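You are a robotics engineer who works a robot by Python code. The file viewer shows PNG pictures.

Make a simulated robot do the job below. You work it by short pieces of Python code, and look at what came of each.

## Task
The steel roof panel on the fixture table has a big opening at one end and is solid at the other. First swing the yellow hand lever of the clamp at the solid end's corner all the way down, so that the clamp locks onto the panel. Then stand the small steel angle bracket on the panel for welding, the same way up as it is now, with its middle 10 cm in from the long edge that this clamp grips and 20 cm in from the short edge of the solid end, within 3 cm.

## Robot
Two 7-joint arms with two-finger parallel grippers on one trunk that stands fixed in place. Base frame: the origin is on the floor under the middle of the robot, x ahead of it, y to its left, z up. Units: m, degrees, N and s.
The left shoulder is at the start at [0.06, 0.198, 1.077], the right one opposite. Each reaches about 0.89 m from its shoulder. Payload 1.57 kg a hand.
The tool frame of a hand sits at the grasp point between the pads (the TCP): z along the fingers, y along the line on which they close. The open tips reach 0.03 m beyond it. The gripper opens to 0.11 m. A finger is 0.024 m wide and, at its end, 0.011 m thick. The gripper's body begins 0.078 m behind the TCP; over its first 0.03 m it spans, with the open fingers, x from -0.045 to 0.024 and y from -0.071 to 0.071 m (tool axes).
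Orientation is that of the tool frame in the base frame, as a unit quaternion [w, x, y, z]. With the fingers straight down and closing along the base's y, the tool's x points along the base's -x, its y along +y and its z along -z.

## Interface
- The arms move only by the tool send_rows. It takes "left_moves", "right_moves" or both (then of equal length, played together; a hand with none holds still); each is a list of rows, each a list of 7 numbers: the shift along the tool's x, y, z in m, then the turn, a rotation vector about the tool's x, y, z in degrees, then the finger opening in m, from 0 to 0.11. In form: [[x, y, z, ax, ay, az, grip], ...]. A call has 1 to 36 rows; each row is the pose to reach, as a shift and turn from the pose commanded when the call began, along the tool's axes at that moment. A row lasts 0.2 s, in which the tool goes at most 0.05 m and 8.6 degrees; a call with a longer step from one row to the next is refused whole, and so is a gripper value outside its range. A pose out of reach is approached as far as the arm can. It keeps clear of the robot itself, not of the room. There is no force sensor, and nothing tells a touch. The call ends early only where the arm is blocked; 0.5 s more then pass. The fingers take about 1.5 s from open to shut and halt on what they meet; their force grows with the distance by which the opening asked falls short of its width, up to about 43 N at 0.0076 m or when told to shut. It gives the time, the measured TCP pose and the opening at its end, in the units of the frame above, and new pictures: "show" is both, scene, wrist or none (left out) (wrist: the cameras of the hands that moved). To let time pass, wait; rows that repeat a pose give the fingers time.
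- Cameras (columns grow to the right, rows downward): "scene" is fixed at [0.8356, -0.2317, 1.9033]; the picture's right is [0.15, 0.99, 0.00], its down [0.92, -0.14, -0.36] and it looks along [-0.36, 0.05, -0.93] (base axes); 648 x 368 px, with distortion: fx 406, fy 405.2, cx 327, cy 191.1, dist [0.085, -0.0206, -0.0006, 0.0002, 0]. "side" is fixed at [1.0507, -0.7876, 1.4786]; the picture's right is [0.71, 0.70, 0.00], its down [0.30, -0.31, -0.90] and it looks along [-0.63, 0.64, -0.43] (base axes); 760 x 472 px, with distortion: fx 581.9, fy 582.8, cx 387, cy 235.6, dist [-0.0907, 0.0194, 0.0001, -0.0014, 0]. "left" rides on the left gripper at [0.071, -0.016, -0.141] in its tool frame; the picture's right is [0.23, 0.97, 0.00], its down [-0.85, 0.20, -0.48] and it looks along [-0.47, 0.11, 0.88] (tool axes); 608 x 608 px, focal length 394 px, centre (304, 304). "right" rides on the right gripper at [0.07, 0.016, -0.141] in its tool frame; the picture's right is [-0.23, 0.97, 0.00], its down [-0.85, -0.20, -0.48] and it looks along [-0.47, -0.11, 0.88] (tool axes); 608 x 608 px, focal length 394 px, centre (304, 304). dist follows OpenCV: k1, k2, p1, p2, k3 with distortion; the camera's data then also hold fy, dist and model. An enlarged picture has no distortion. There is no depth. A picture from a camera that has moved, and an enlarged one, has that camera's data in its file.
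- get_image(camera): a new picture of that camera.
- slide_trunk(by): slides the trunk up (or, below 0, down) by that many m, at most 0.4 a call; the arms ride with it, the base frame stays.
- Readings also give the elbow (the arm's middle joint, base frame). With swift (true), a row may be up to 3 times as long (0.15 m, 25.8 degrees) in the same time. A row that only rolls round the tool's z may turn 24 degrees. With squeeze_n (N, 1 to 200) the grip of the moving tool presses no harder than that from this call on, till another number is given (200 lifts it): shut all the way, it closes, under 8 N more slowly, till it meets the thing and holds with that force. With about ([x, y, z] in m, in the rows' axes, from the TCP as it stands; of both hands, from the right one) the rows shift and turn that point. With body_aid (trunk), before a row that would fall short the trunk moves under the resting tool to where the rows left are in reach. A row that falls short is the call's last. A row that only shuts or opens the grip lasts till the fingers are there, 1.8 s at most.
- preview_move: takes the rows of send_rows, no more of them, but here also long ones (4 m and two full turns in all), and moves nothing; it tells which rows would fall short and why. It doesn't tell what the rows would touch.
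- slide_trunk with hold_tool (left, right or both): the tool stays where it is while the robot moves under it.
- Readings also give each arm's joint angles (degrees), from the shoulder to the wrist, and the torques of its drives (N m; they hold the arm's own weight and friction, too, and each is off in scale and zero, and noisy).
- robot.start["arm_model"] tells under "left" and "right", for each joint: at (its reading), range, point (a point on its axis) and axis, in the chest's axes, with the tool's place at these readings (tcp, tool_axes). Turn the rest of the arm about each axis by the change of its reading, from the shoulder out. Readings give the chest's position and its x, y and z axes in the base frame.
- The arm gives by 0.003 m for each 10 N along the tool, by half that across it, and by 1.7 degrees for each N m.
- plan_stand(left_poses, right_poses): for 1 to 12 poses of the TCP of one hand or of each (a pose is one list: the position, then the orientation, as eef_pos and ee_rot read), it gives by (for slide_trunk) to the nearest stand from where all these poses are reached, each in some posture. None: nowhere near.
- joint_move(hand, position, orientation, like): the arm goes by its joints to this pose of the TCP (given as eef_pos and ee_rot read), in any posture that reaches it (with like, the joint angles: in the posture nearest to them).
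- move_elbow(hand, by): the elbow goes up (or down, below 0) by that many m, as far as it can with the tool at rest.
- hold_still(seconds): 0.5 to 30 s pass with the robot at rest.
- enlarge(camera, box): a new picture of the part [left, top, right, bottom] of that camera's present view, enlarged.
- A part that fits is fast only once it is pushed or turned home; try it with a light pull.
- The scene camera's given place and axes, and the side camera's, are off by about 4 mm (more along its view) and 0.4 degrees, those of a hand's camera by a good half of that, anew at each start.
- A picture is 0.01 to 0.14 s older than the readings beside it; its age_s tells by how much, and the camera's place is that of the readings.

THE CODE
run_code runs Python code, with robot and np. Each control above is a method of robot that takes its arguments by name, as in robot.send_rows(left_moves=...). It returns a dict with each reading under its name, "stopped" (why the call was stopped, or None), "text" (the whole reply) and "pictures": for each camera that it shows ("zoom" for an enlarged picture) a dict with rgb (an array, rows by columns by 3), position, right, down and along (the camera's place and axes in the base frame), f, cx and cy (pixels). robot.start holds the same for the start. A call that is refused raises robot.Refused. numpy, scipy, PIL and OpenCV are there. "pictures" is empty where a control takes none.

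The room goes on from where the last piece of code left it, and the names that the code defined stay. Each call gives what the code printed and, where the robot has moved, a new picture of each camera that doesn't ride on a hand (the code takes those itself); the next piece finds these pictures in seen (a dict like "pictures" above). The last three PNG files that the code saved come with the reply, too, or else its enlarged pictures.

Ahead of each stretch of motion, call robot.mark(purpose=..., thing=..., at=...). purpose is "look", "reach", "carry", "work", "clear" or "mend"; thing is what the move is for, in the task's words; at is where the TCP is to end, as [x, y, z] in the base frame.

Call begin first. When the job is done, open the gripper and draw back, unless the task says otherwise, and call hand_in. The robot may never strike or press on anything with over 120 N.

Request:
begin()

```text
The code runs in /workdir/runs/start0.
time_s: 0.0
left_eef_pos: [0.5501, 0.197, 1.0849]
left_ee_rot: [-0.001, 0.0, 1.0, 0.0]
left_gripper_width: 0.1098
left_joint angles: [-33.0, 27.3, -33.1, 76.8, -5.6, 80.8, 3.7]
left_joint torques: [-5.42, -11.02, 0.54, -6.75, -0.03, 0.04, -0.06]
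left_elbow: [0.2109, 0.2171, 1.3491]
right_eef_pos: [0.2684, -0.541, 1.0849]
right_ee_rot: [-0.001, 0.0, 1.0, 0.0]
right_gripper_width: 0.1098
right_joint angles: [56.4, -10.7, 6.4, 99.3, -11.9, 76.2, -48.6]
right_joint torques: [-1.56, -9.82, 3.13, -7.57, -0.02, -0.03, 0.1]
right_elbow: [0.0527, -0.2872, 1.3735]
trunk travel left (down, up): [-0.525, 0.065]
chest position: [0.0012, -0.0006, 1.0765]
chest axes: [[1.0, 0.0, -0.0012], [0.0, 1.0, 0.0007], [0.0012, -0.0007, 1.0]]
at 0 s; pictures: scene, side
```

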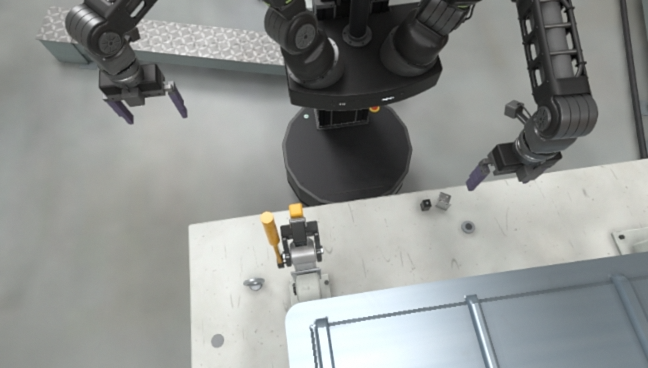

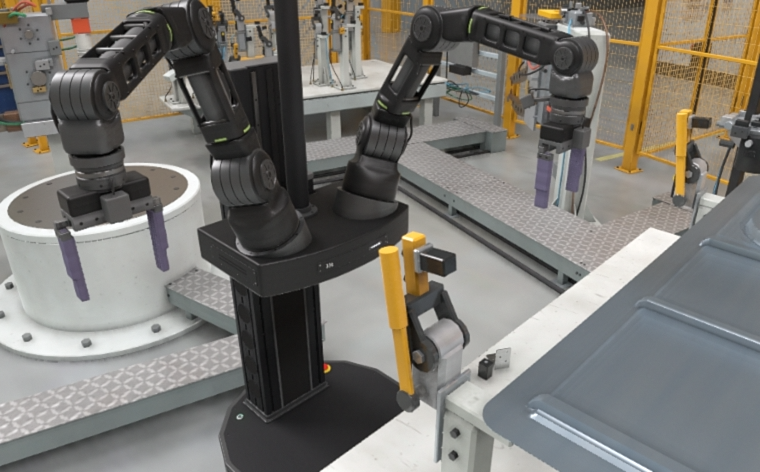

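```python
from PIL import Image
import json
print(robot.start.keys())
print({k:(v if k!='pictures' else None) for k,v in robot.start.items() if k not in('text',)})
def save(p,name):
    Image.fromarray(np.asarray(p['rgb']).astype(np.uint8)).save(name)
z1=robot.enlarge(camera='scene',box=[230,185,370,325])['pictures']['zoom']; save(z1,'z1.png')
z2=robot.enlarge(camera='side',box=[340,215,560,472])['pictures']['zoom']; save(z2,'z2.png')
z3=robot.enlarge(camera='scene',box=[400,170,490,250])['pictures']['zoom']; save(z3,'z3.png')
for z in (z1,z2,z3): print({k:(v if k!='rgb' else v.shape) for k,v in z.items()})
```

```text
dict_keys(['stopped', 'text', 'time_s', 'left_eef_pos', 'left_ee_rot', 'left_gripper_width', 'left_joint angles', 'left_joint torques', 'left_elbow', 'right_eef_pos', 'right_ee_rot', 'right_gripper_width', 'right_joint angles', 'right_joint torques', 'right_elbow', 'trunk travel left (down, up)', 'chest position', 'chest axes', 'pictures', 'arm_model'])
{'stopped': None, 'time_s': 0.0, 'left_eef_pos': [0.5501, 0.197, 1.0849], 'left_ee_rot': [-0.001, 0.0, 1.0, 0.0], 'left_gripper_width': 0.1098, 'left_joint angles': [-33.0, 27.3, -33.1, 76.8, -5.6, 80.8, 3.7], 'left_joint torques': [-5.42, -11.02, 0.54, -6.75, -0.03, 0.04, -0.06], 'left_elbow': [0.2109, 0.2171, 1.3491], 'right_eef_pos': [0.2684, -0.541, 1.0849], 'right_ee_rot': [-0.001, 0.0, 1.0, 0.0], 'right_gripper_width': 0.1098, 'right_joint angles': [56.4, -10.7, 6.4, 99.3, -11.9, 76.2, -48.6], 'right_joint torques': [-1.56, -9.82, 3.13, -7.57, -0.02, -0.03, 0.1], 'right_elbow': [0.0527, -0.2872, 1.3735], 'trunk travel left (down, up)': [-0.525, 0.065], 'chest position': [0.0012, -0.0006, 1.0765], 'chest axes': [[1.0, 0.0, -0.0012], [0.0, 1.0, 0.0007], [0.0012, -0.0007, 1.0]], 'pictures': None, 'arm_model':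 {'left': {'at': [-33.01, 27.33, -33.1, 76.85, -5.58, 80.78, 3.75], 'range': [[-129.0, 129.0], [-84.0, 118.0], [-147.0, 147.0], [2.0, 147.0], [-164.0, 164.0], [-81.0, 81.0], [-172.0, 172.0]], 'point': [[0.0589, 0.1441, -0.1504], [0.0587, 0.1992, 0.0002], [0.0942, 0.2057, 0.0852], [0.2102, 0.2179, 0.2701], [0.3217, 0.2141, 0.2886], [0.5462, 0.1994, 0.2524], [0.5463, 0.1993, 0.1824]], 'axis': [[-0.0011, 0.3436, 0.9391], [0.5452, 0.7875, -0.2874], [-0.3838, -0.0704, -0.9207], [0.0496, 0.9941, -0.0966], [-0.9852, 0.0646, 0.1586], [0.0653, 0.9979, -0.0006], [-0.0015, 0.0007, 1.0]], 'slides': [False, False, False, False, False, False, False], 'tcp': [0.5465, 0.1992, 0.0094], 'tool_axes': [[-1.0, 0.0, -0.0015], [0.0, 1.0, -0.0007], [0.0015, -0.0007, -1.0]]}, 'right': {'at': [56.37, -10.75, 6.44, 99.25, -11.92, 76.17, -48.57], 'range': [[-129.0, 129.0], [-84.0, 118.0], [-147.0, 147.0], [2.0, 147.0], [-164.0, 164.0], [-81.0, 81.0], [-172.0, 172.0]], 'point': [[0.0589, -0.1428, -0.1502], [0.0587, -0.1977, 0.0004], [0.0491, -0.2153, 0.0906], [0.0494, -0.284, 0.2981], [0.1183, -0.3733, 0.3069], [0.2647, -0.5392, 0.2527], [0.2648, -0.5393, 0.1827]], 'axis': [[0.0011, 0.3422, -0.9396], [0.8324, 0.5204, 0.1905], [-0.1044, -0.1903, 0.9762], [0.7661, 0.6105, 0.201], [0.6427, -0.7282, -0.2379], [0.7498, 0.6616, 0.0005], [0.0012, -0.0006, -1.0]], 'slides': [False, False, False, False, False, False, False], 'tcp': [0.265, -0.5394, 0.0097], 'tool_axes': [[-1.0, 0.0001, -0.0012], [0.0001, 1.0, -0.0006], [0.0012, -0.0006, -1.0]]}}}
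{'position': array([ 0.8356, -0.2317,  1.9033]), 'right': array([0.1499, 0.9887, 0.    ]), 'down': array([ 0.9217, -0.1398, -0.3618]), 'along': array([-0.3577,  0.0542, -0.9323]), 'f': 1085.9, 'cx': 395.5, 'cy': 16.2, 'age_s': 0.067, 'rgb': (372, 648, 3)}
{'position': array([ 1.0507, -0.7876,  1.4786]), 'right': array([0.7145, 0.6996, 0.    ]), 'down': array([ 0.3017, -0.3082, -0.9022]), 'along': array([-0.6312,  0.6447, -0.4313]), 'f': 1048.1, 'cx': 263.0, 'cy': 37.3, 'age_s': 0.125, 'rgb': (473, 760, 3)}
{'position': array([ 0.8356, -0.2317,  1.9033]), 'right': array([0.1499, 0.9887, 0.    ]), 'down': array([ 0.9217, -0.1398, -0.3618]), 'along': array([-0.3577,  0.0542, -0.9323]), 'f': 1890.7, 'cx': -219.9, 'cy': 98.1, 'age_s': 0.067, 'rgb': (372, 648, 3)}
at 0 s; pictures: z1.png, z2.png, z3.png
```

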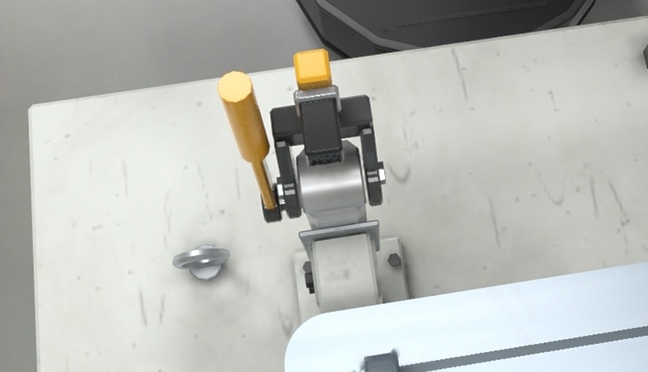

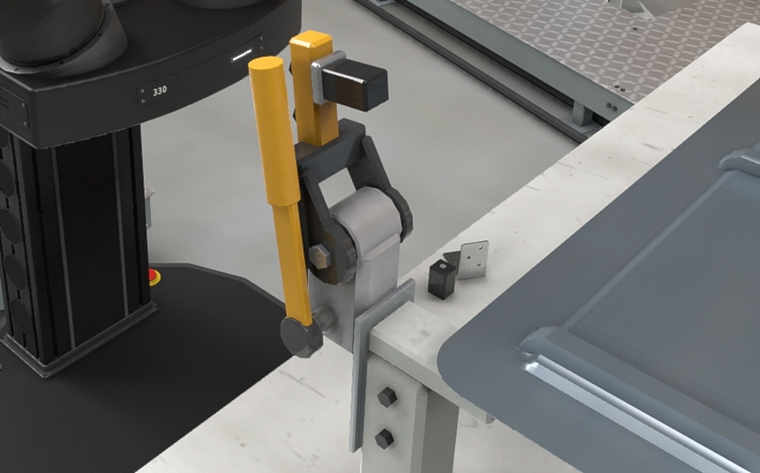

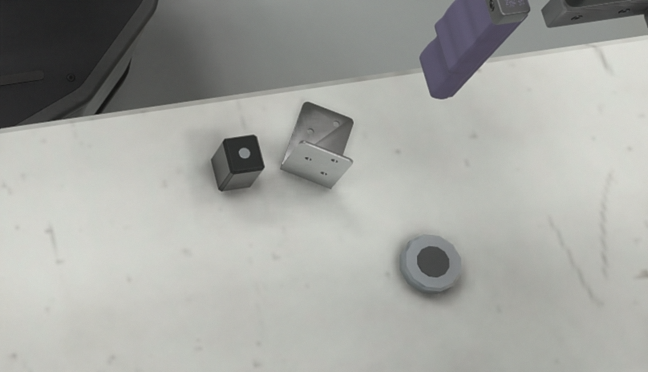

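```python
Z={}
def zoom(cam,box,name):
    z=robot.enlarge(camera=cam,box=box)['pictures']['zoom']; save(z,name+'.png'); Z[name]=z
    print(name,z['f'],z['cx'],z['cy'],z['rgb'].shape)
    return z
Z['z1']=z1;Z['z2']=z2;Z['z3']=z3
def ray(p,u,v):
    d=np.array(p['along'])+np.array(p['right'])*(u-p['cx'])/p['f']+np.array(p['down'])*(v-p['cy'])/p['f']
    return np.array(p['position']),d/np.linalg.norm(d)
def tri(*obs):
    A=np.zeros((3,3));b=np.zeros(3);rs=[]
    for p,u,v in obs:
        if isinstance(p,str):p=Z[p]
        o,d=ray(p,u,v);M=np.eye(3)-np.outer(d,d);A+=M;b+=M@o;rs.append((o,M))
    x=np.linalg.solve(A,b)
    return x.round(4),[round(float(np.linalg.norm(M@(x-o))),4) for o,M in rs]
def onz(p,u,v,z):
    if isinstance(p,str):p=Z[p]
    o,d=ray(p,u,v);return (o+d*(z-o[2])/d[2]).round(4)
def proj(p,x):
    if isinstance(p,str):p=Z[p]
    d=np.array(x)-p['position'];k=d@p['along']
    return np.array([p['cx']+p['f']*(d@p['right'])/k,p['cy']+p['f']*(d@p['down'])/k])
zoom('scene',[412,183,462,220],'a1');zoom('side',[465,338,530,388],'a2');zoom('side',[360,330,480,430],'a3')
```

```text
a1 4084.1 -774.9 81.5 (372, 648, 3)
a2 5356.0 -647.8 -945.3 (473, 760, 3)
a3 2693.8 224.5 -437.4 (473, 760, 3)
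at 0 s; pictures: a1.png, a2.png, a3.png
```

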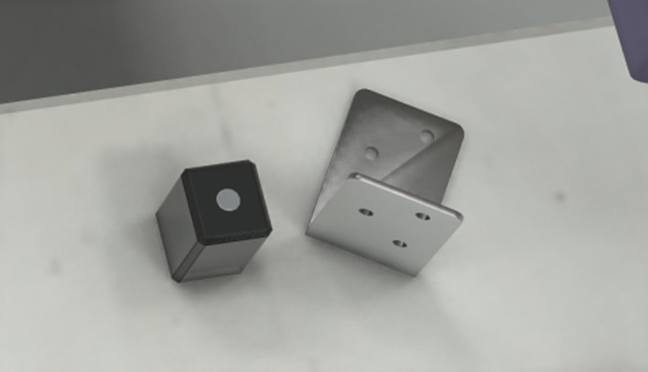

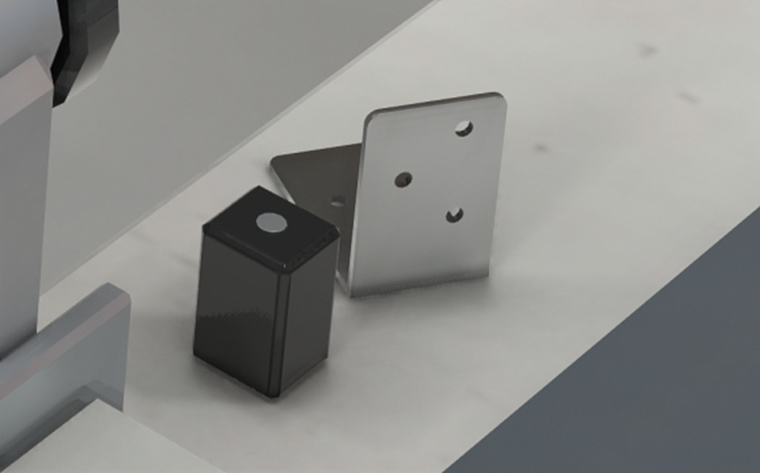

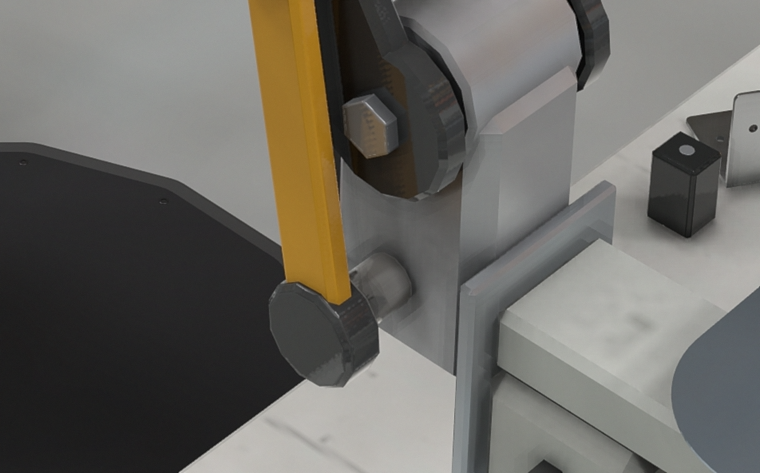

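```python
zoom('scene',[250,198,340,278],'b1');zoom('side',[365,222,475,322],'b2');zoom('side',[440,150,760,472],'b3')
```

```text
b1 1890.7 472.3 -32.2 (372, 648, 3)
b2 2742.1 223.3 64.2 (473, 760, 3)
b3 813.6 189.3 124.4 (473, 760, 3)
at 0 s; pictures: b1.png, b2.png, b3.png
```

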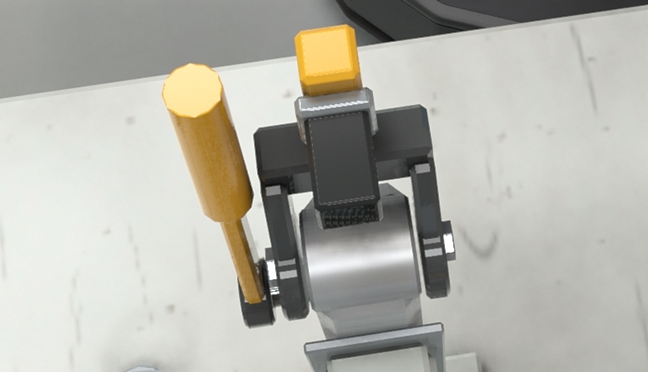

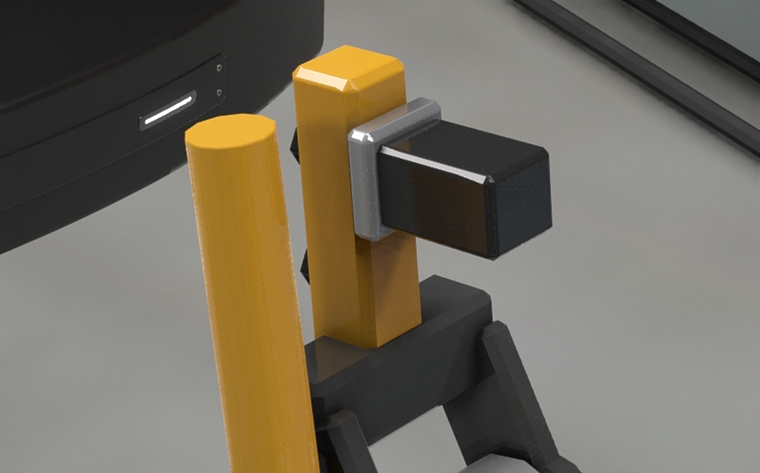

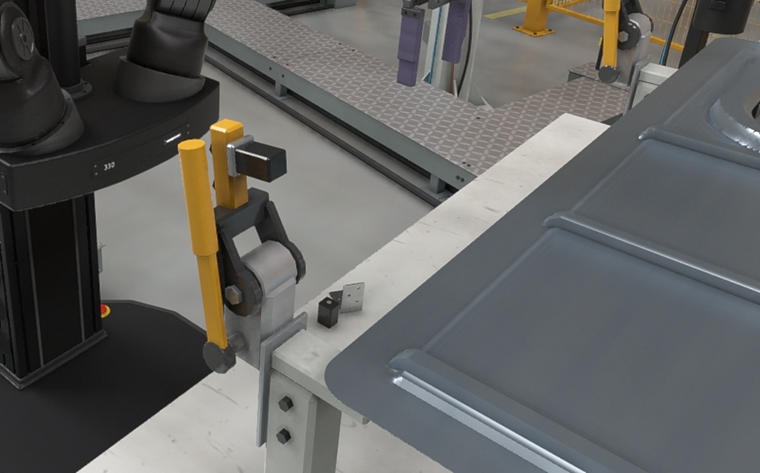

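```python
print('lever top',tri(('b1',192,90),('b2',231,130)))
print('arm top',tri(('b1',327,54),('b2',349,65)))
print('lever grip bottom',tri(('b1',228,200),('z2',284,198)))
print('hub outer face', tri(('b1',243,302),('a3',308,336)))
print('bolt',tri(('b1',270,280),('a3',366,126)))
print('block top',tri(('a1',228,200),('a2',270,222)))
print('br top L',tri(('a1',351,175),('a2',366,111)))
print('br top R',tri(('a1',466,214),('a2',505,93)))
print('br bot L',tri(('a1',306,234),('a2',351,297)))
print('br bot R',tri(('a1',416,277),('a2',489,275)))
print('br foot L',tri(('a1',358,88),('a2',268,159)))
print('hole1',tri(('a1',366,212),('a2',403,180)))
print('hole2',tri(('a1',423,216),('a2',464,128)))
print('hole3',tri(('a1',400,243),('a2',454,214)))
print('plate corner L',tri(('b1',305,345),('a3',464,287)))
print('plate corner R',tri(('b1',442,325),('a3',611,182)))
zoom('side',[640,90,760,230],'c1');zoom('scene',[270,270,420,368],'c2');zoom('side',[460,360,620,472],'c3')
```

```text
lever top (array([ 0.5827, -0.3108,  1.1406]), [0.0032, 0.0032])
arm top (array([ 0.5741, -0.2529,  1.1374]), [0.0029, 0.0029])
lever grip bottom (array([ 0.6029, -0.3111,  1.0342]), [0.0024, 0.0024])
hub outer face (array([ 0.6266, -0.3203,  0.9199]), [0.0013, 0.0013])
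bolt (array([ 0.6316, -0.3004,  0.989 ]), [0.0002, 0.0002])
block top (array([0.4376, 0.1701, 0.6153]), [0.0041, 0.0041])
br top L (array([0.44  , 0.2073, 0.6315]), [0.0039, 0.0039])
br top R (array([0.4587, 0.2428, 0.6283]), [0.0045, 0.0045])
br bot L (array([0.4404, 0.2074, 0.5717]), [0.0044, 0.0044])
br bot R (array([0.4612, 0.241 , 0.5714]), [0.0044, 0.0044])
br foot L (array([0.3916, 0.2377, 0.5743]), [0.0046, 0.0046])
hole1 (array([0.4465, 0.2174, 0.6076]), [0.0043, 0.0043])
hole2 (array([0.4549, 0.231 , 0.6214]), [0.0043, 0.0043])
hole3 (array([0.4548, 0.2308, 0.5936]), [0.0043, 0.0043])
plate corner L (array([ 0.6586, -0.2891,  0.9393]), [0.0028, 0.0028])
plate corner R (array([ 0.6593, -0.2187,  0.9388]), [0.0033, 0.0033])
c1 1879.5 -558.0 491.0 (473, 760, 3)
c2 1570.3 255.2 -303.8 (372, 648, 3)
c3 2321.4 -246.4 -498.3 (473, 760, 3)
at 0 s; pictures: c1.png, c2.png, c3.png
```

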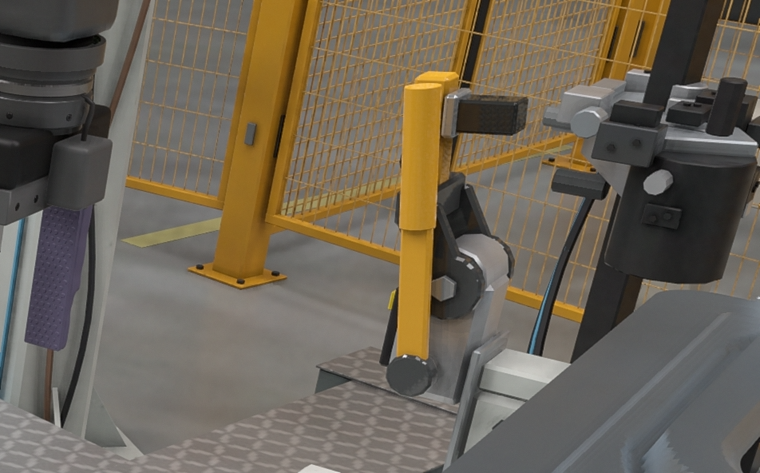

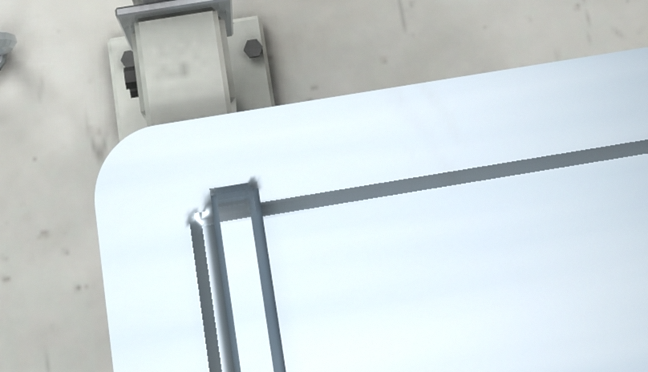

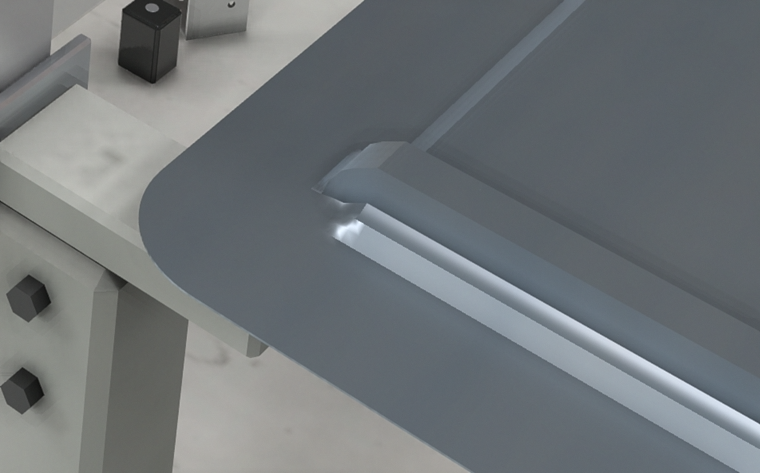

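```python
zoom('side',[290,0,400,90],'d1');zoom('side',[195,0,290,70],'d2');zoom('side',[660,150,730,225],'d3')
print('rib top corner1',tri(('c2',213,188),('c3',372,142)))
print('rib top corner2',tri(('c2',255,183),('c3',405,141)))
print('rib foot',tri(('c2',192,222),('c3',335,237)))
print('groove',tri(('c2',262,202),('c3',413,143)))
print('post top corner',tri(('c2',136,22),('c3',0,150)),tri(('c2',215,10),('c3',77,86)))
```

```text
d1 2956.9 596.2 1215.6 (473, 760, 3)
d2 3717.5 1319.6 1538.7 (473, 760, 3)
d3 3537.2 -1549.3 538.1 (473, 760, 3)
rib top corner1 (array([ 0.7794, -0.2425,  0.9792]), [0.009, 0.009])
rib top corner2 (array([ 0.7793, -0.2187,  0.9647]), [0.009, 0.009])
rib foot (array([ 0.7879, -0.2601,  0.9542]), [0.0021, 0.0021])
groove (array([ 0.7863, -0.2179,  0.9659]), [0.0048, 0.0048])
post top corner (array([ 0.6668, -0.2782,  0.9274]), [0.0039, 0.0039]) (array([ 0.6652, -0.2297,  0.9251]), [0.0025, 0.0025])
at 0 s; pictures: d1.png, d2.png, d3.png
```

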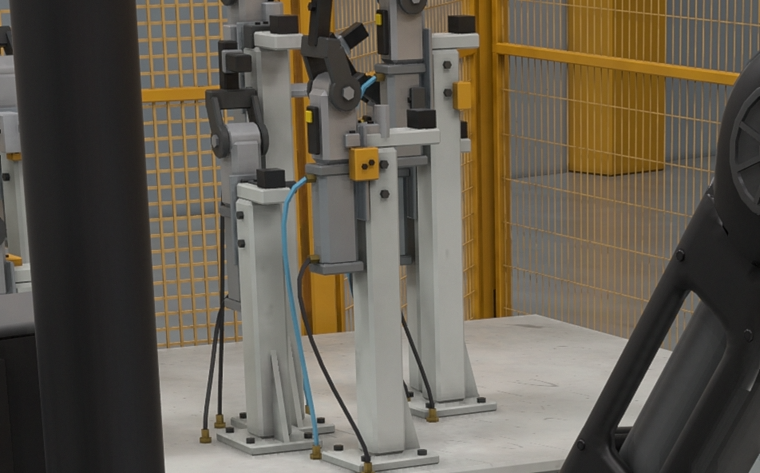

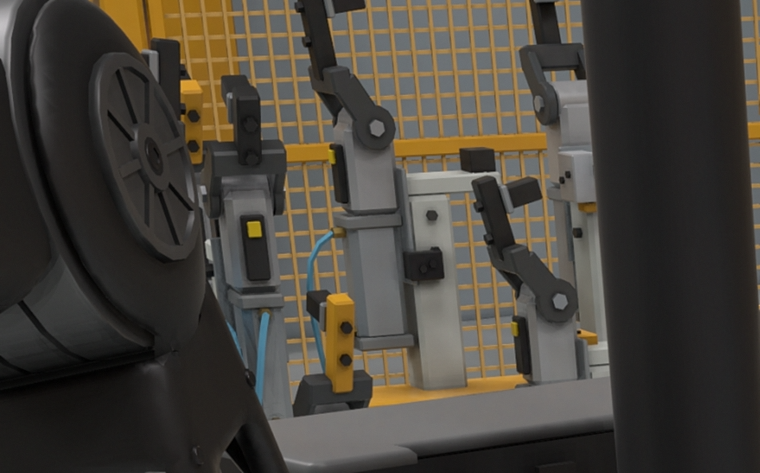

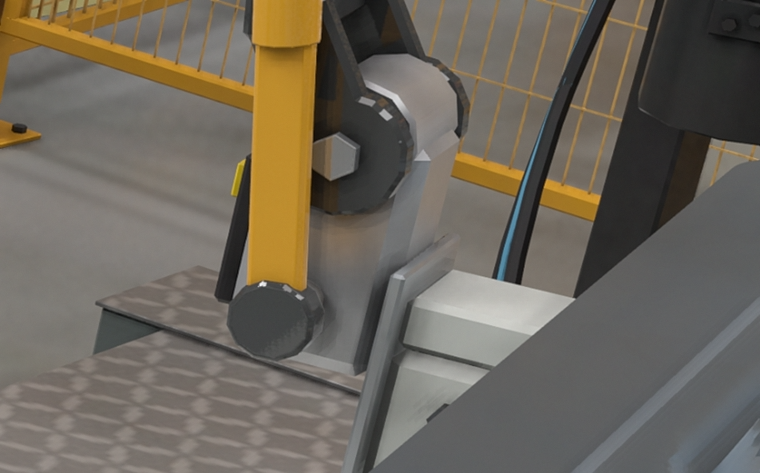

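```python
for c in ('left','right'):
    r=robot.get_image(camera=c); p=r['pictures'][c]; Z[c+'0']=p; save(p,c+'0.png')
    print({k:(v if k!='rgb' else v.shape) for k,v in p.items()})
```

```text
{'position': array([0.4782, 0.1817, 1.2255]), 'right': array([-0.227 ,  0.9739,  0.0017]), 'down': array([0.8552, 0.1985, 0.4788]), 'along': array([ 0.4659,  0.1101, -0.8779]), 'f': 394.1, 'cx': 304.0, 'cy': 304.0, 'age_s': 0.048, 'rgb': (608, 608, 3)}
{'position': array([ 0.1976, -0.5241,  1.2246]), 'right': array([2.278e-01, 9.737e-01, 2.000e-04]), 'down': array([ 0.8552, -0.2003,  0.478 ]), 'along': array([ 0.4655, -0.1087, -0.8783]), 'f': 394.1, 'cx': 304.0, 'cy': 304.0, 'age_s': 0.045, 'rgb': (608, 608, 3)}
at 0 s; pictures: left0.png, right0.png
```

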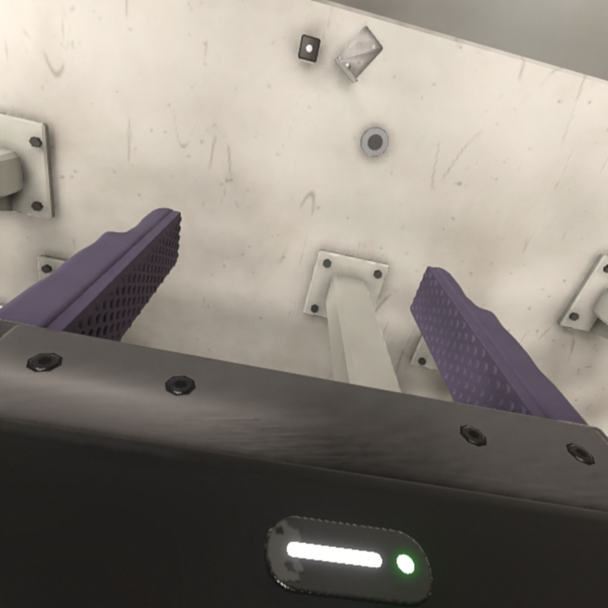

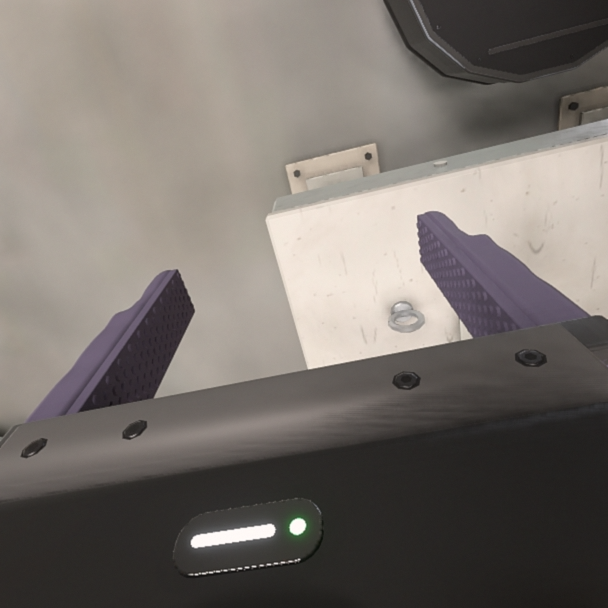

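```python
zoom('left',[285,5,405,125],'l1')
zoom('scene',[420,235,648,368],'e1')
zoom('scene',[280,280,480,368],'e2')
```

```text
l1 1996.8 96.3 1514.9 (608, 608, 3)
e1 1146.8 -239.8 -119.7 (372, 648, 3)
e2 1331.8 153.5 -244.5 (372, 648, 3)
at 0 s; pictures: l1.png, e1.png, e2.png
```

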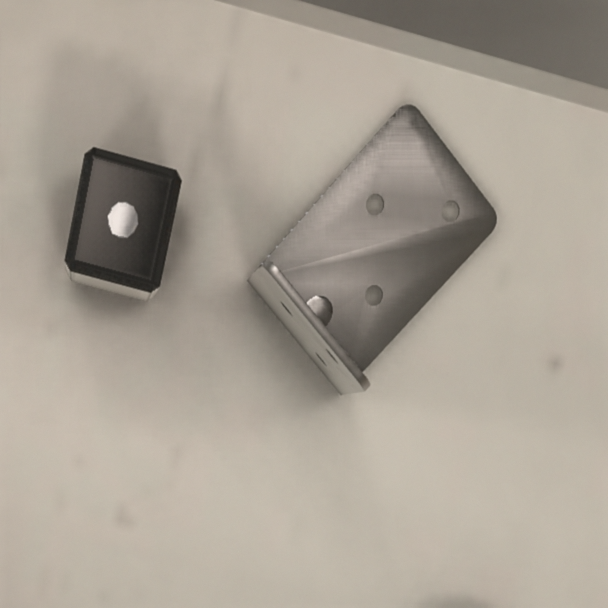

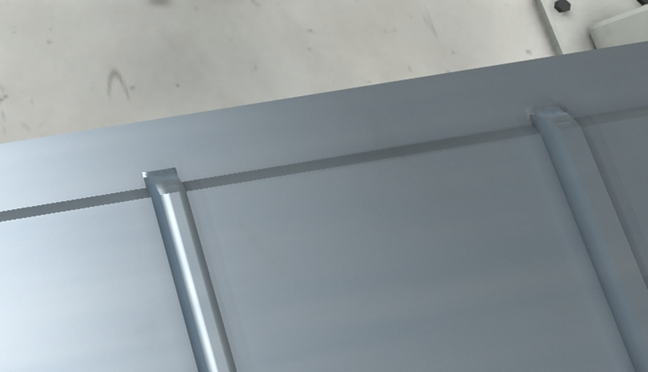

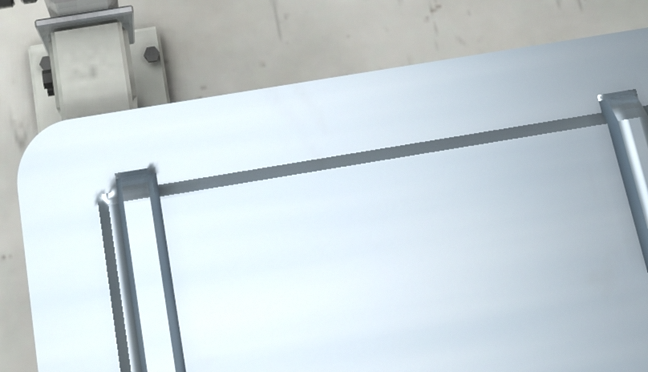

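```python
def plane(p,a,b):
    p=Z[p];o,d1=ray(p,*a);_,d2=ray(p,*b);n=np.cross(d1,d2);n/=np.linalg.norm(n);return o,n
def edgepts(p,pts,pl):
    o2,n=pl;out=[]
    for u,v in pts:
        o,d=ray(Z[p],u,v);out.append((o+d*((o2-o)@n)/(d@n)).round(4))
    return out
print('long',edgepts('e2',[(70,119),(350,75),(647,28)],plane('c3',(165,168),(362,0))))
print('long',edgepts('e1',[(0,143),(647,41)],plane('b3',(345,347),(690,62))))
print('short',edgepts('e2',[(18,190),(36,371)],plane('c3',(170,282),(470,472))))
print('block',tri(('a1',228,200),('l1',123,219)),tri(('a2',270,222),('l1',123,219)))
print('topL',tri(('a1',351,175),('a2',366,111),('l1',267,262)),tri(('a2',366,111),('l1',267,262)))
print('topR',tri(('a1',466,214),('a2',505,93),('l1',368,389)),tri(('a2',505,93),('l1',368,389)))
for zz in (0.565,0.57,0.575):
  print(zz,[onz('l1',*q,zz) for q in [(408,100),(501,219),(248,280),(342,394)]])
zoom('side',[520,130,620,230],'f1');zoom('scene',[455,135,535,200],'f2');zoom('scene',[90,70,200,135],'f3')
```

```text
long [array([ 0.7284, -0.2744,  0.9462]), array([ 0.7283, -0.0755,  0.9477]), array([0.7279, 0.14  , 0.9489])]
long [array([ 0.7265, -0.015 ,  0.9422]), array([0.7243, 0.5581, 0.9318])]
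short [array([ 0.7705, -0.3146,  0.9573]), array([ 0.883 , -0.3157,  0.9571])]
block (array([0.4274, 0.1775, 0.5898]), [0.0019, 0.0019]) (array([0.4327, 0.1801, 0.6063]), [0.0028, 0.0028])
topL (array([0.4344, 0.2148, 0.6223]), [0.0057, 0.005, 0.0032]) (array([0.4345, 0.2183, 0.622 ]), [0.0028, 0.0028])
topR (array([0.4548, 0.2486, 0.6215]), [0.0055, 0.005, 0.0023]) (array([0.4556, 0.2519, 0.6207]), [0.0026, 0.0026])
0.565 [array([0.3829, 0.2476, 0.565 ]), array([0.4031, 0.281 , 0.565 ]), array([0.4331, 0.2162, 0.565 ]), array([0.4539, 0.25  , 0.565 ])]
0.57 [array([0.3837, 0.2471, 0.57  ]), array([0.4037, 0.2803, 0.57  ]), array([0.4334, 0.2159, 0.57  ]), array([0.4541, 0.2495, 0.57  ])]
0.575 [array([0.3844, 0.2466, 0.575 ]), array([0.4042, 0.2795, 0.575 ]), array([0.4337, 0.2157, 0.575 ]), array([0.4543, 0.2489, 0.575 ])]
f1 2702.8 -482.3 498.8 (473, 760, 3)
f2 2342.6 -629.8 321.0 (372, 648, 3)
f3 2330.9 1345.9 685.9 (372, 648, 3)
at 0 s; pictures: f1.png, f2.png, f3.png
```

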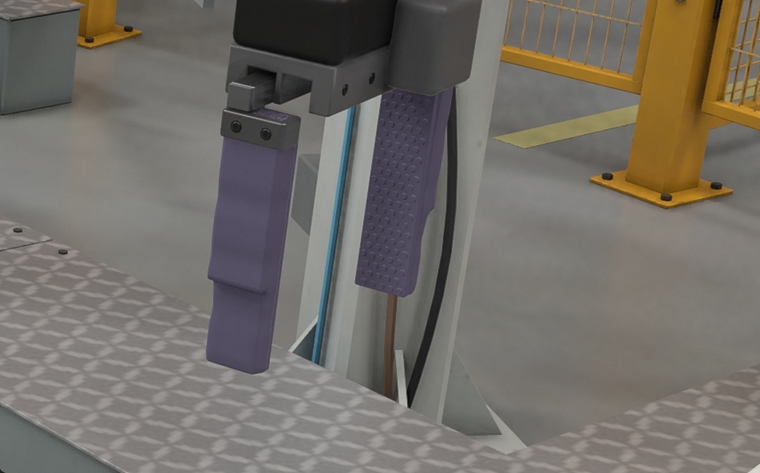

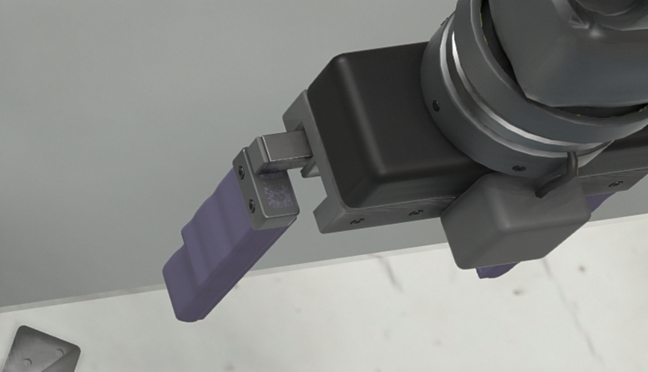

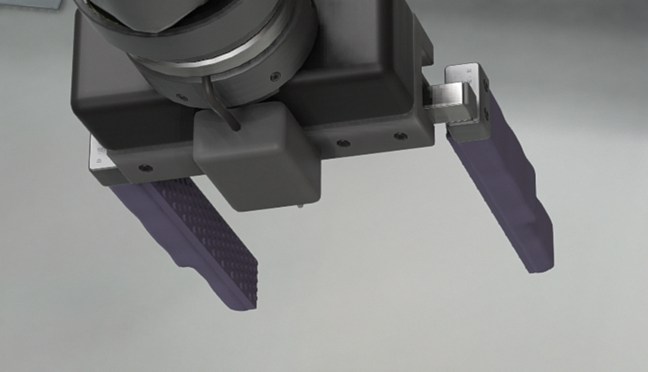

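```python
zoom('side',[40,210,190,310],'f4')
known=[('f1',207,360,(0.538,0.131,1.055)),('f1',258,373,(0.562,0.131,1.055)),('f1',356,284,(0.538,0.252,1.055)),('f1',405,297,(0.562,0.252,1.055)),
('f2',178,320,(0.562,0.131,1.055)),('f2',203,318,(0.562,0.142,1.055)),('f2',163,268,(0.538,0.131,1.055)),
('f3',257,307,(0.2804,-0.596,1.055)),('f3',257,262,(0.2564,-0.596,1.055)),('f3',529,272,(0.2804,-0.486,1.055)),('f3',553,268,(0.2804,-0.475,1.055))]
for n,u,v,X in known: print(n,(u,v),proj(n,X).round(1))
for X in [(0.2564,-0.607,1.055),(0.2804,-0.607,1.055),(0.2804,-0.596,1.055),(0.2564,-0.486,1.055),(0.2804,-0.486,1.055),(0.2804,-0.475,1.055)]: print(X,proj('f4',X).round(1))
```

```text
f4 2669.1 1656.3 121.0 (473, 760, 3)
f1 (207, 360) [197.6 361.9]
f1 (258, 373) [249.9 378.1]
f1 (356, 284) [347.  285.4]
f1 (405, 297) [397.7 299.4]
f2 (178, 320) [189.2 331.4]
f2 (203, 318) [216.7 327.4]
f2 (163, 268) [172.4 274.8]
f3 (257, 307) [280.1 316. ]
f3 (257, 262) [280.9 266.6]
f3 (529, 272) [546.4 281.5]
f3 (553, 268) [572.9 278.1]
(0.2564, -0.607, 1.055) [185.3 410.7]
(0.2804, -0.607, 1.055) [215.2 440.9]
(0.2804, -0.596, 1.055) [254.  426.6]
(0.2564, -0.486, 1.055) [573.1 271.6]
(0.2804, -0.486, 1.055) [607.1 296.7]
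(0.2804, -0.475, 1.055) [639.2 284.8]
at 0 s; pictures: f4.png
```

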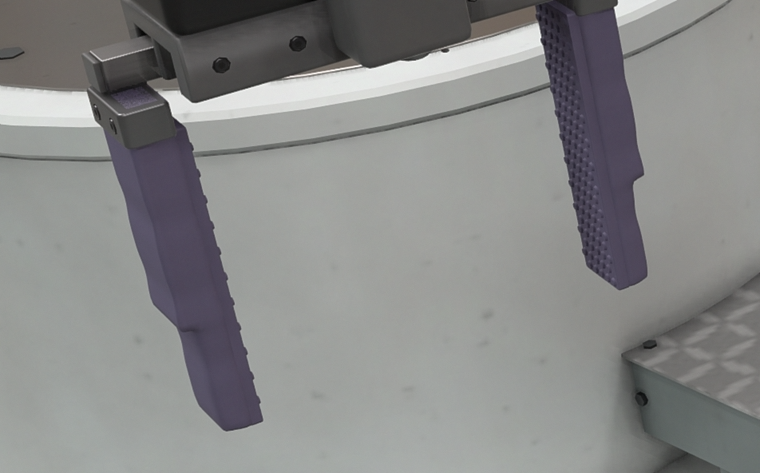

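```python
from scipy.optimize import least_squares
from scipy.spatial.transform import Rotation as Rot
known+= [('f4',197,404,(0.2564,-0.607,1.055)),('f4',224,432,(0.2804,-0.607,1.055)),('f4',263,422,(0.2804,-0.596,1.055)),('f4',587,266,(0.2564,-0.486,1.055)),('f4',620,290,(0.2804,-0.486,1.055)),('f4',648,279,(0.2804,-0.475,1.055))]
shared={'levtop':[('b1',192,90),('b2',231,130)],'armtop':[('b1',327,54),('b2',349,65)],
'block':[('a1',228,200),('a2',270,222),('l1',123,219)],
'topL':[('a1',351,175),('a2',366,111),('l1',267,262)],'topR':[('a1',466,214),('a2',505,93),('l1',368,389)],
'botL':[('a1',306,234),('a2',351,297),('l1',248,280)],'botR':[('a1',416,277),('a2',489,275),('l1',342,394)],
'footL':[('a1',358,88),('a2',268,159),('l1',408,100)],'footR':[('a1',468,127),('l1',501,219)],
'h1':[('a1',366,212),('a2',403,180),('l1',288,309)],'h3':[('a1',400,243),('a2',454,214),('l1',321,358)],'h2':[('a1',423,216),('a2',464,128),('l1',332,357)],
'fh1':[('a1',372,154),('a2',338,201),('l1',375,204)],
'plL':[('b1',305,345),('a3',464,287)],'plR':[('b1',442,325),('a3',611,182)]}
def camof(n):
    p=Z[n]['position']
    return 0 if p[2]>1.8 else 1 if p[0]>1 else 2
def corr(n,c):
    p=dict(Z[n]);k=camof(n);R=Rot.from_rotvec(c[k*6+3:k*6+6]).as_matrix()
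    p['position']=p['position']+c[k*6:k*6+3]
    for a in('right','down','along'):p[a]=R@p[a]
    return p
names=list(shared)
def res(x):
    c=x[:18];r=[]
    for k,(sp,sr) in enumerate([(.004,.3),(.004,.3),(.002,.17)]):
        r+=list(c[k*6:k*6+3]/sp)+list(c[k*6+3:k*6+6]/np.radians(sr))
    for n,u,v,X in known:
        p=corr(n,c);dist=np.linalg.norm(X-p['position']);r+=list((proj(p,X)-[u,v])/p['f']*dist/0.002)
    for i,nm in enumerate(names):
        X=x[18+3*i:21+3*i]
        for n,u,v in shared[nm]:
            p=corr(n,c);dist=np.linalg.norm(X-p['position']);r+=list((proj(p,X)-[u,v])/p['f']*dist/0.001)
    return np.array(r)
x0=np.concatenate([np.zeros(18)]+[tri(*shared[n])[0] for n in names])
s=least_squares(res,x0);C=s.x[:18]
print(np.sqrt(np.mean(s.fun**2)));print(C.reshape(3,6)[:,:3].round(4),np.degrees(C.reshape(3,6)[:,3:]).round(2))
P={n:s.x[18+3*i:21+3*i] for i,n in enumerate(names)}
for n in P:print(n,P[n].round(4))
for n in list(Z):
    if n!='right0' and not n.endswith('_c'): Z[n+'_c']=corr(n,C)
print('long',edgepts('e2_c',[(70,119),(350,75),(647,28)],plane('c3_c',(165,168),(362,0))))
print('short',edgepts('e2_c',[(18,190),(36,371)],plane('c3_c',(170,282),(470,472))))
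print('hub outer face', tri(('b1_c',243,302),('a3_c',308,336)))
print('grip bottom',tri(('b1_c',228,200),('z2_c',284,198)))
print('rib foot',tri(('c2_c',192,222),('c3_c',335,237)))
```

```text
0.33487104921106375
[[ 0.0016  0.0005 -0.0053]
 [ 0.0008 -0.0007  0.    ]
 [ 0.0015 -0.0002 -0.0004]] [[ 0.27  0.02 -0.15]
 [-0.05 -0.04  0.18]
 [-0.01 -0.16 -0.02]]
levtop [ 0.5813 -0.3079  1.1362]
armtop [ 0.5728 -0.2498  1.1332]
block [0.4334 0.1784 0.6044]
topL [0.4354 0.2166 0.6201]
topR [0.456  0.2503 0.6196]
botL [0.4362 0.2162 0.5603]
botR [0.4572 0.2501 0.5601]
footL [0.3862 0.2476 0.5618]
footR [0.4064 0.2812 0.5623]
h1 [0.4425 0.2263 0.5966]
h3 [0.4509 0.2396 0.5827]
h2 [0.4511 0.2397 0.6109]
fh1 [0.411  0.2458 0.5619]
plL [ 0.6568 -0.2851  0.9326]
plR [ 0.6577 -0.2145  0.9325]
long [array([ 0.7306, -0.2687,  0.9501]), array([ 0.7311, -0.072 ,  0.9535]), array([0.7314, 0.1408, 0.9567])]
short [array([ 0.7714, -0.3097,  0.949 ]), array([ 0.8841, -0.3111,  0.9496])]
hub outer face (array([ 0.6245, -0.3164,  0.9127]), [0.0018, 0.0018])
grip bottom (array([ 0.6012, -0.3077,  1.0287]), [0.0008, 0.0008])
rib foot (array([ 0.7869, -0.2559,  0.9483]), [0.0002, 0.0002])
at 0 s; pictures: none, as the robot has not moved
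```

```python
print('fork top front-left',tri(('b1_c',258,150),('b2_c',312,385)), 'right',tri(('b1_c',428,128),('b2_c',491,296)))
def Rq(q): return Rot.from_quat([q[1],q[2],q[3],q[0]])
def qR(R): q=R.as_quat(); return [float(q[3]),float(q[0]),float(q[1]),float(q[2])]
def ori(beta,head=0,flip=False):
    b=np.radians(beta);M=np.array([[-np.cos(b),0,np.sin(b)],[0,1,0],[-np.sin(b),0,-np.cos(b)]])
    R=Rot.from_euler('z',head,degrees=True)*Rot.from_matrix(M)
    return R*Rot.from_euler('z',180,degrees=True) if flip else R
cmd={h:(np.array(robot.start[h+'_eef_pos']),Rq(robot.start[h+'_ee_rot'])) for h in('left','right')}
def rows(h,poses):
    p0,R0=cmd[h]
    return [[float(a) for a in list(R0.inv().apply(np.array(p)-p0))+list((R0.inv()*R).as_rotvec(degrees=True))+[g]] for p,R,g in poses]
H=np.array([0.6242,-0.308,0.913]);RG=0.197
def arc(phi,r=None):
    r=RG if r is None else r;a=np.radians(phi);return H+r*np.array([-np.sin(a),0,np.cos(a)])
for b in (11,20,30):
    ps=[(arc(11)+[-0.06,0,0],ori(b),0.042),(arc(11),ori(b),0.042)]+[(arc(f),ori(max(b,f-80)),0.02) for f in (25,40,55,70,85,100,115,130,145)]
    print(b,robot.preview_move(right_moves=rows('right',ps))['text'])
```

```text
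fork top front-left (array([ 0.5893, -0.2872,  1.0496]), [0.0036, 0.0036]) right (array([ 0.5905, -0.2076,  1.0469]), [0.0042, 0.0042])
11 every row is in reach
20 every row is in reach
30 every row is in reach
at 0 s; pictures: scene, side
```

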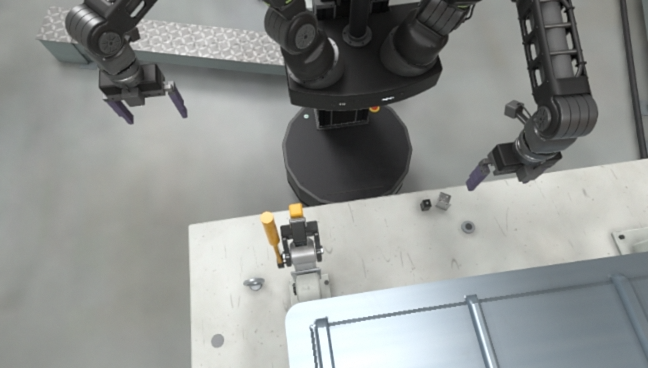

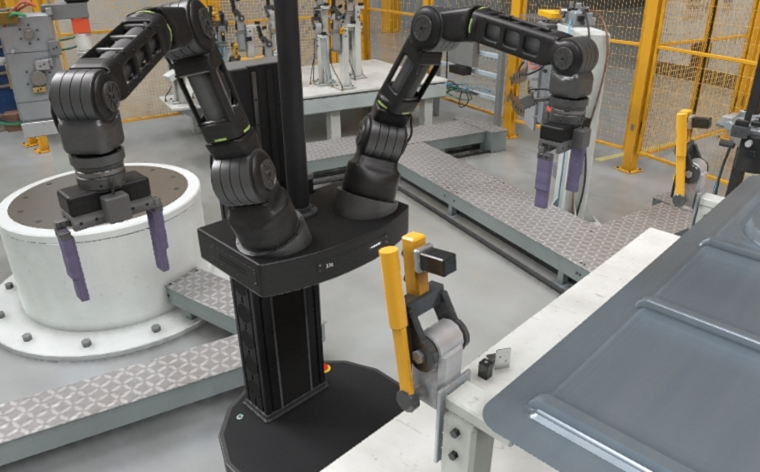

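```python
from scipy.spatial.transform import Slerp
from scipy.interpolate import CubicSpline
last={}
def go(h,poses,**kw):
    r=robot.send_rows(**{h+'_moves':rows(h,poses)},**kw)
    cmd[h]=(np.array(poses[-1][0],float),poses[-1][1]);last[h]=r
    e=np.array(r[h+'_eef_pos'])-cmd[h][0];er=(Rq(r[h+'_ee_rot'])*cmd[h][1].inv()).as_rotvec(degrees=True)
    print('t',r['time_s'],'stopped',r['stopped'],'pos',r[h+'_eef_pos'],'err mm',(e*1000).round(1),'rot err',er.round(2),'grip',r[h+'_gripper_width'])
    print(' q',r[h+'_joint angles'],'tau',r[h+'_joint torques'],'elbow',r[h+'_elbow'],'chest',r['chest position'])
    if 'short' in r['text']: print(r['text'])
    return r
def ease(n):
    t=np.arange(1,n+1)/n;return 0.5*t+0.5*(3*t**2-2*t**3)
def bez(pts,t):
    pts=[np.array(p,float) for p in pts]
    while len(pts)>1: pts=[a*(1-t)+b*t for a,b in zip(pts[:-1],pts[1:])]
    return pts[0]
def path(h,ctrl,R1,g0,g1,n,gfrac=0.7,rspan=(0,1)):
    p0,R0=cmd[h];pts=[p0]+list(ctrl);ts=np.linspace(0,1,400);c=np.array([bez(pts,t) for t in ts])
    L=np.concatenate([[0],np.cumsum(np.linalg.norm(np.diff(c,axis=0),axis=1))]);sl=Slerp([0,1],Rot.concatenate([R0,R1]))
    return [(bez(pts,np.interp(s*L[-1],L,ts)),sl(np.clip((s-rspan[0])/(rspan[1]-rspan[0]),0,1)),g0+(g1-g0)*min(1,(i+1)/n/gfrac)) for i,s in enumerate(ease(n))]
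G=arc(10.9);pre=G+[-0.06,0,0]
robot.mark(purpose='reach',thing='yellow hand lever',at=[float(a) for a in G])
ps=path('right',[pre+[-0.10,-0.03,0],pre],ori(20),0.11,0.044,11)
r=go('right',ps,show='wrist');Z['r1']=r['pictures']['right'];save(Z['r1'],'r1.png')
zoom('scene',[230,165,340,265],'g1');zoom('side',[310,170,470,330],'g2')
```

```text
t 3.5 stopped None pos [0.524, -0.3076, 1.1076] err mm [-2.9  0.4  1.2] rot err [ 0.   -0.15  0.  ] grip 0.0445
 q [38.1, 1.5, 36.7, 99.4, -22.3, 59.3, 2.9] tau [-3.43, -10.48, 4.36, -7.53, 0.05, -0.53, 0.03] elbow [0.1024, -0.3115, 1.3635] chest [0.0016, -0.0003, 1.0765]
g1 1511.7 479.5 97.2 (372, 648, 3)
g2 1713.8 370.8 193.6 (473, 760, 3)
at 3 s; pictures: scene, side, r1.png, g1.png, g2.png
```

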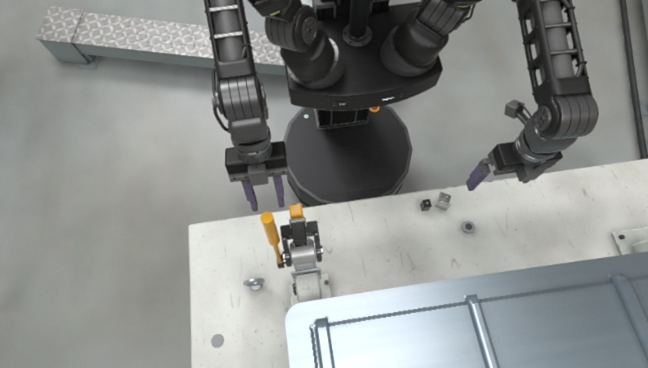

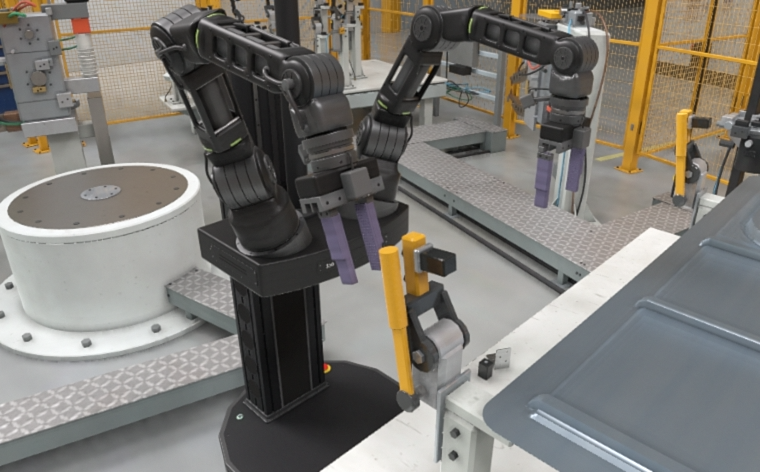

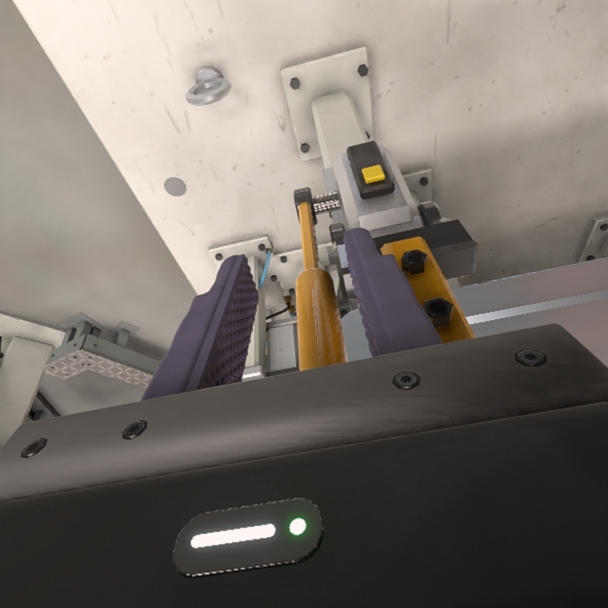

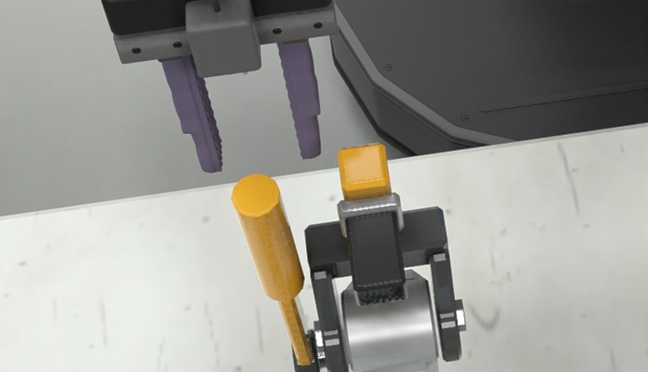

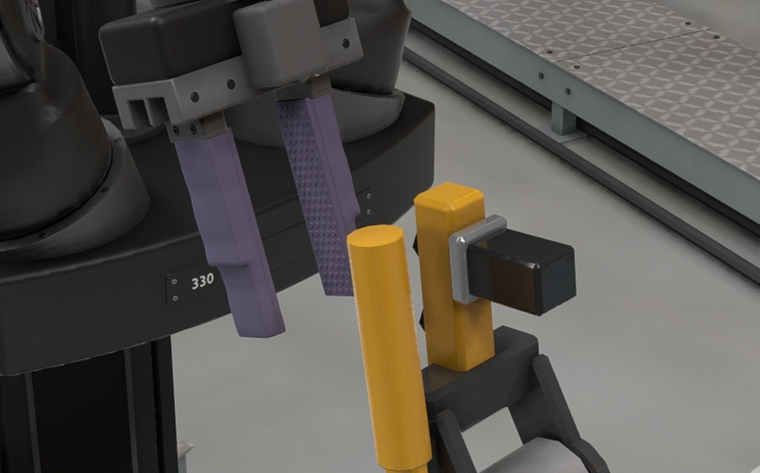

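```python
import cv2
zoom('right',[240,160,420,380],'r2')
for n in('g1','g2'):Z[n+'_c']=corr(n,C)
def overlay(n,pts,out):
    im=np.ascontiguousarray(np.asarray(Z[n]['rgb']).astype(np.uint8)).copy()
    for X in pts:
        u,v=proj(n,X);cv2.circle(im,(int(round(u)),int(round(v))),3,(255,0,0),-1)
    Image.fromarray(im).save(out)
p=np.array(r['right_eef_pos']);R=Rq(r['right_ee_rot'])
tips=[p+R.apply([sx*0.012,sy*w,0.03]) for sx in(-1,1) for sy in(-1,1) for w in(0.0222,0.0332)]
lev=[arc(10.9,q) for q in(0,0.05,0.118,0.16,0.197,0.227)]
overlay('r2',tips+lev,'o1.png');overlay('g1_c',tips+lev,'o2.png');overlay('g2_c',tips+lev,'o3.png')
```

```text
r2 1089.2 232.1 398.0 (608, 608, 3)
at 3 s; pictures: o1.png, o2.png, o3.png
```

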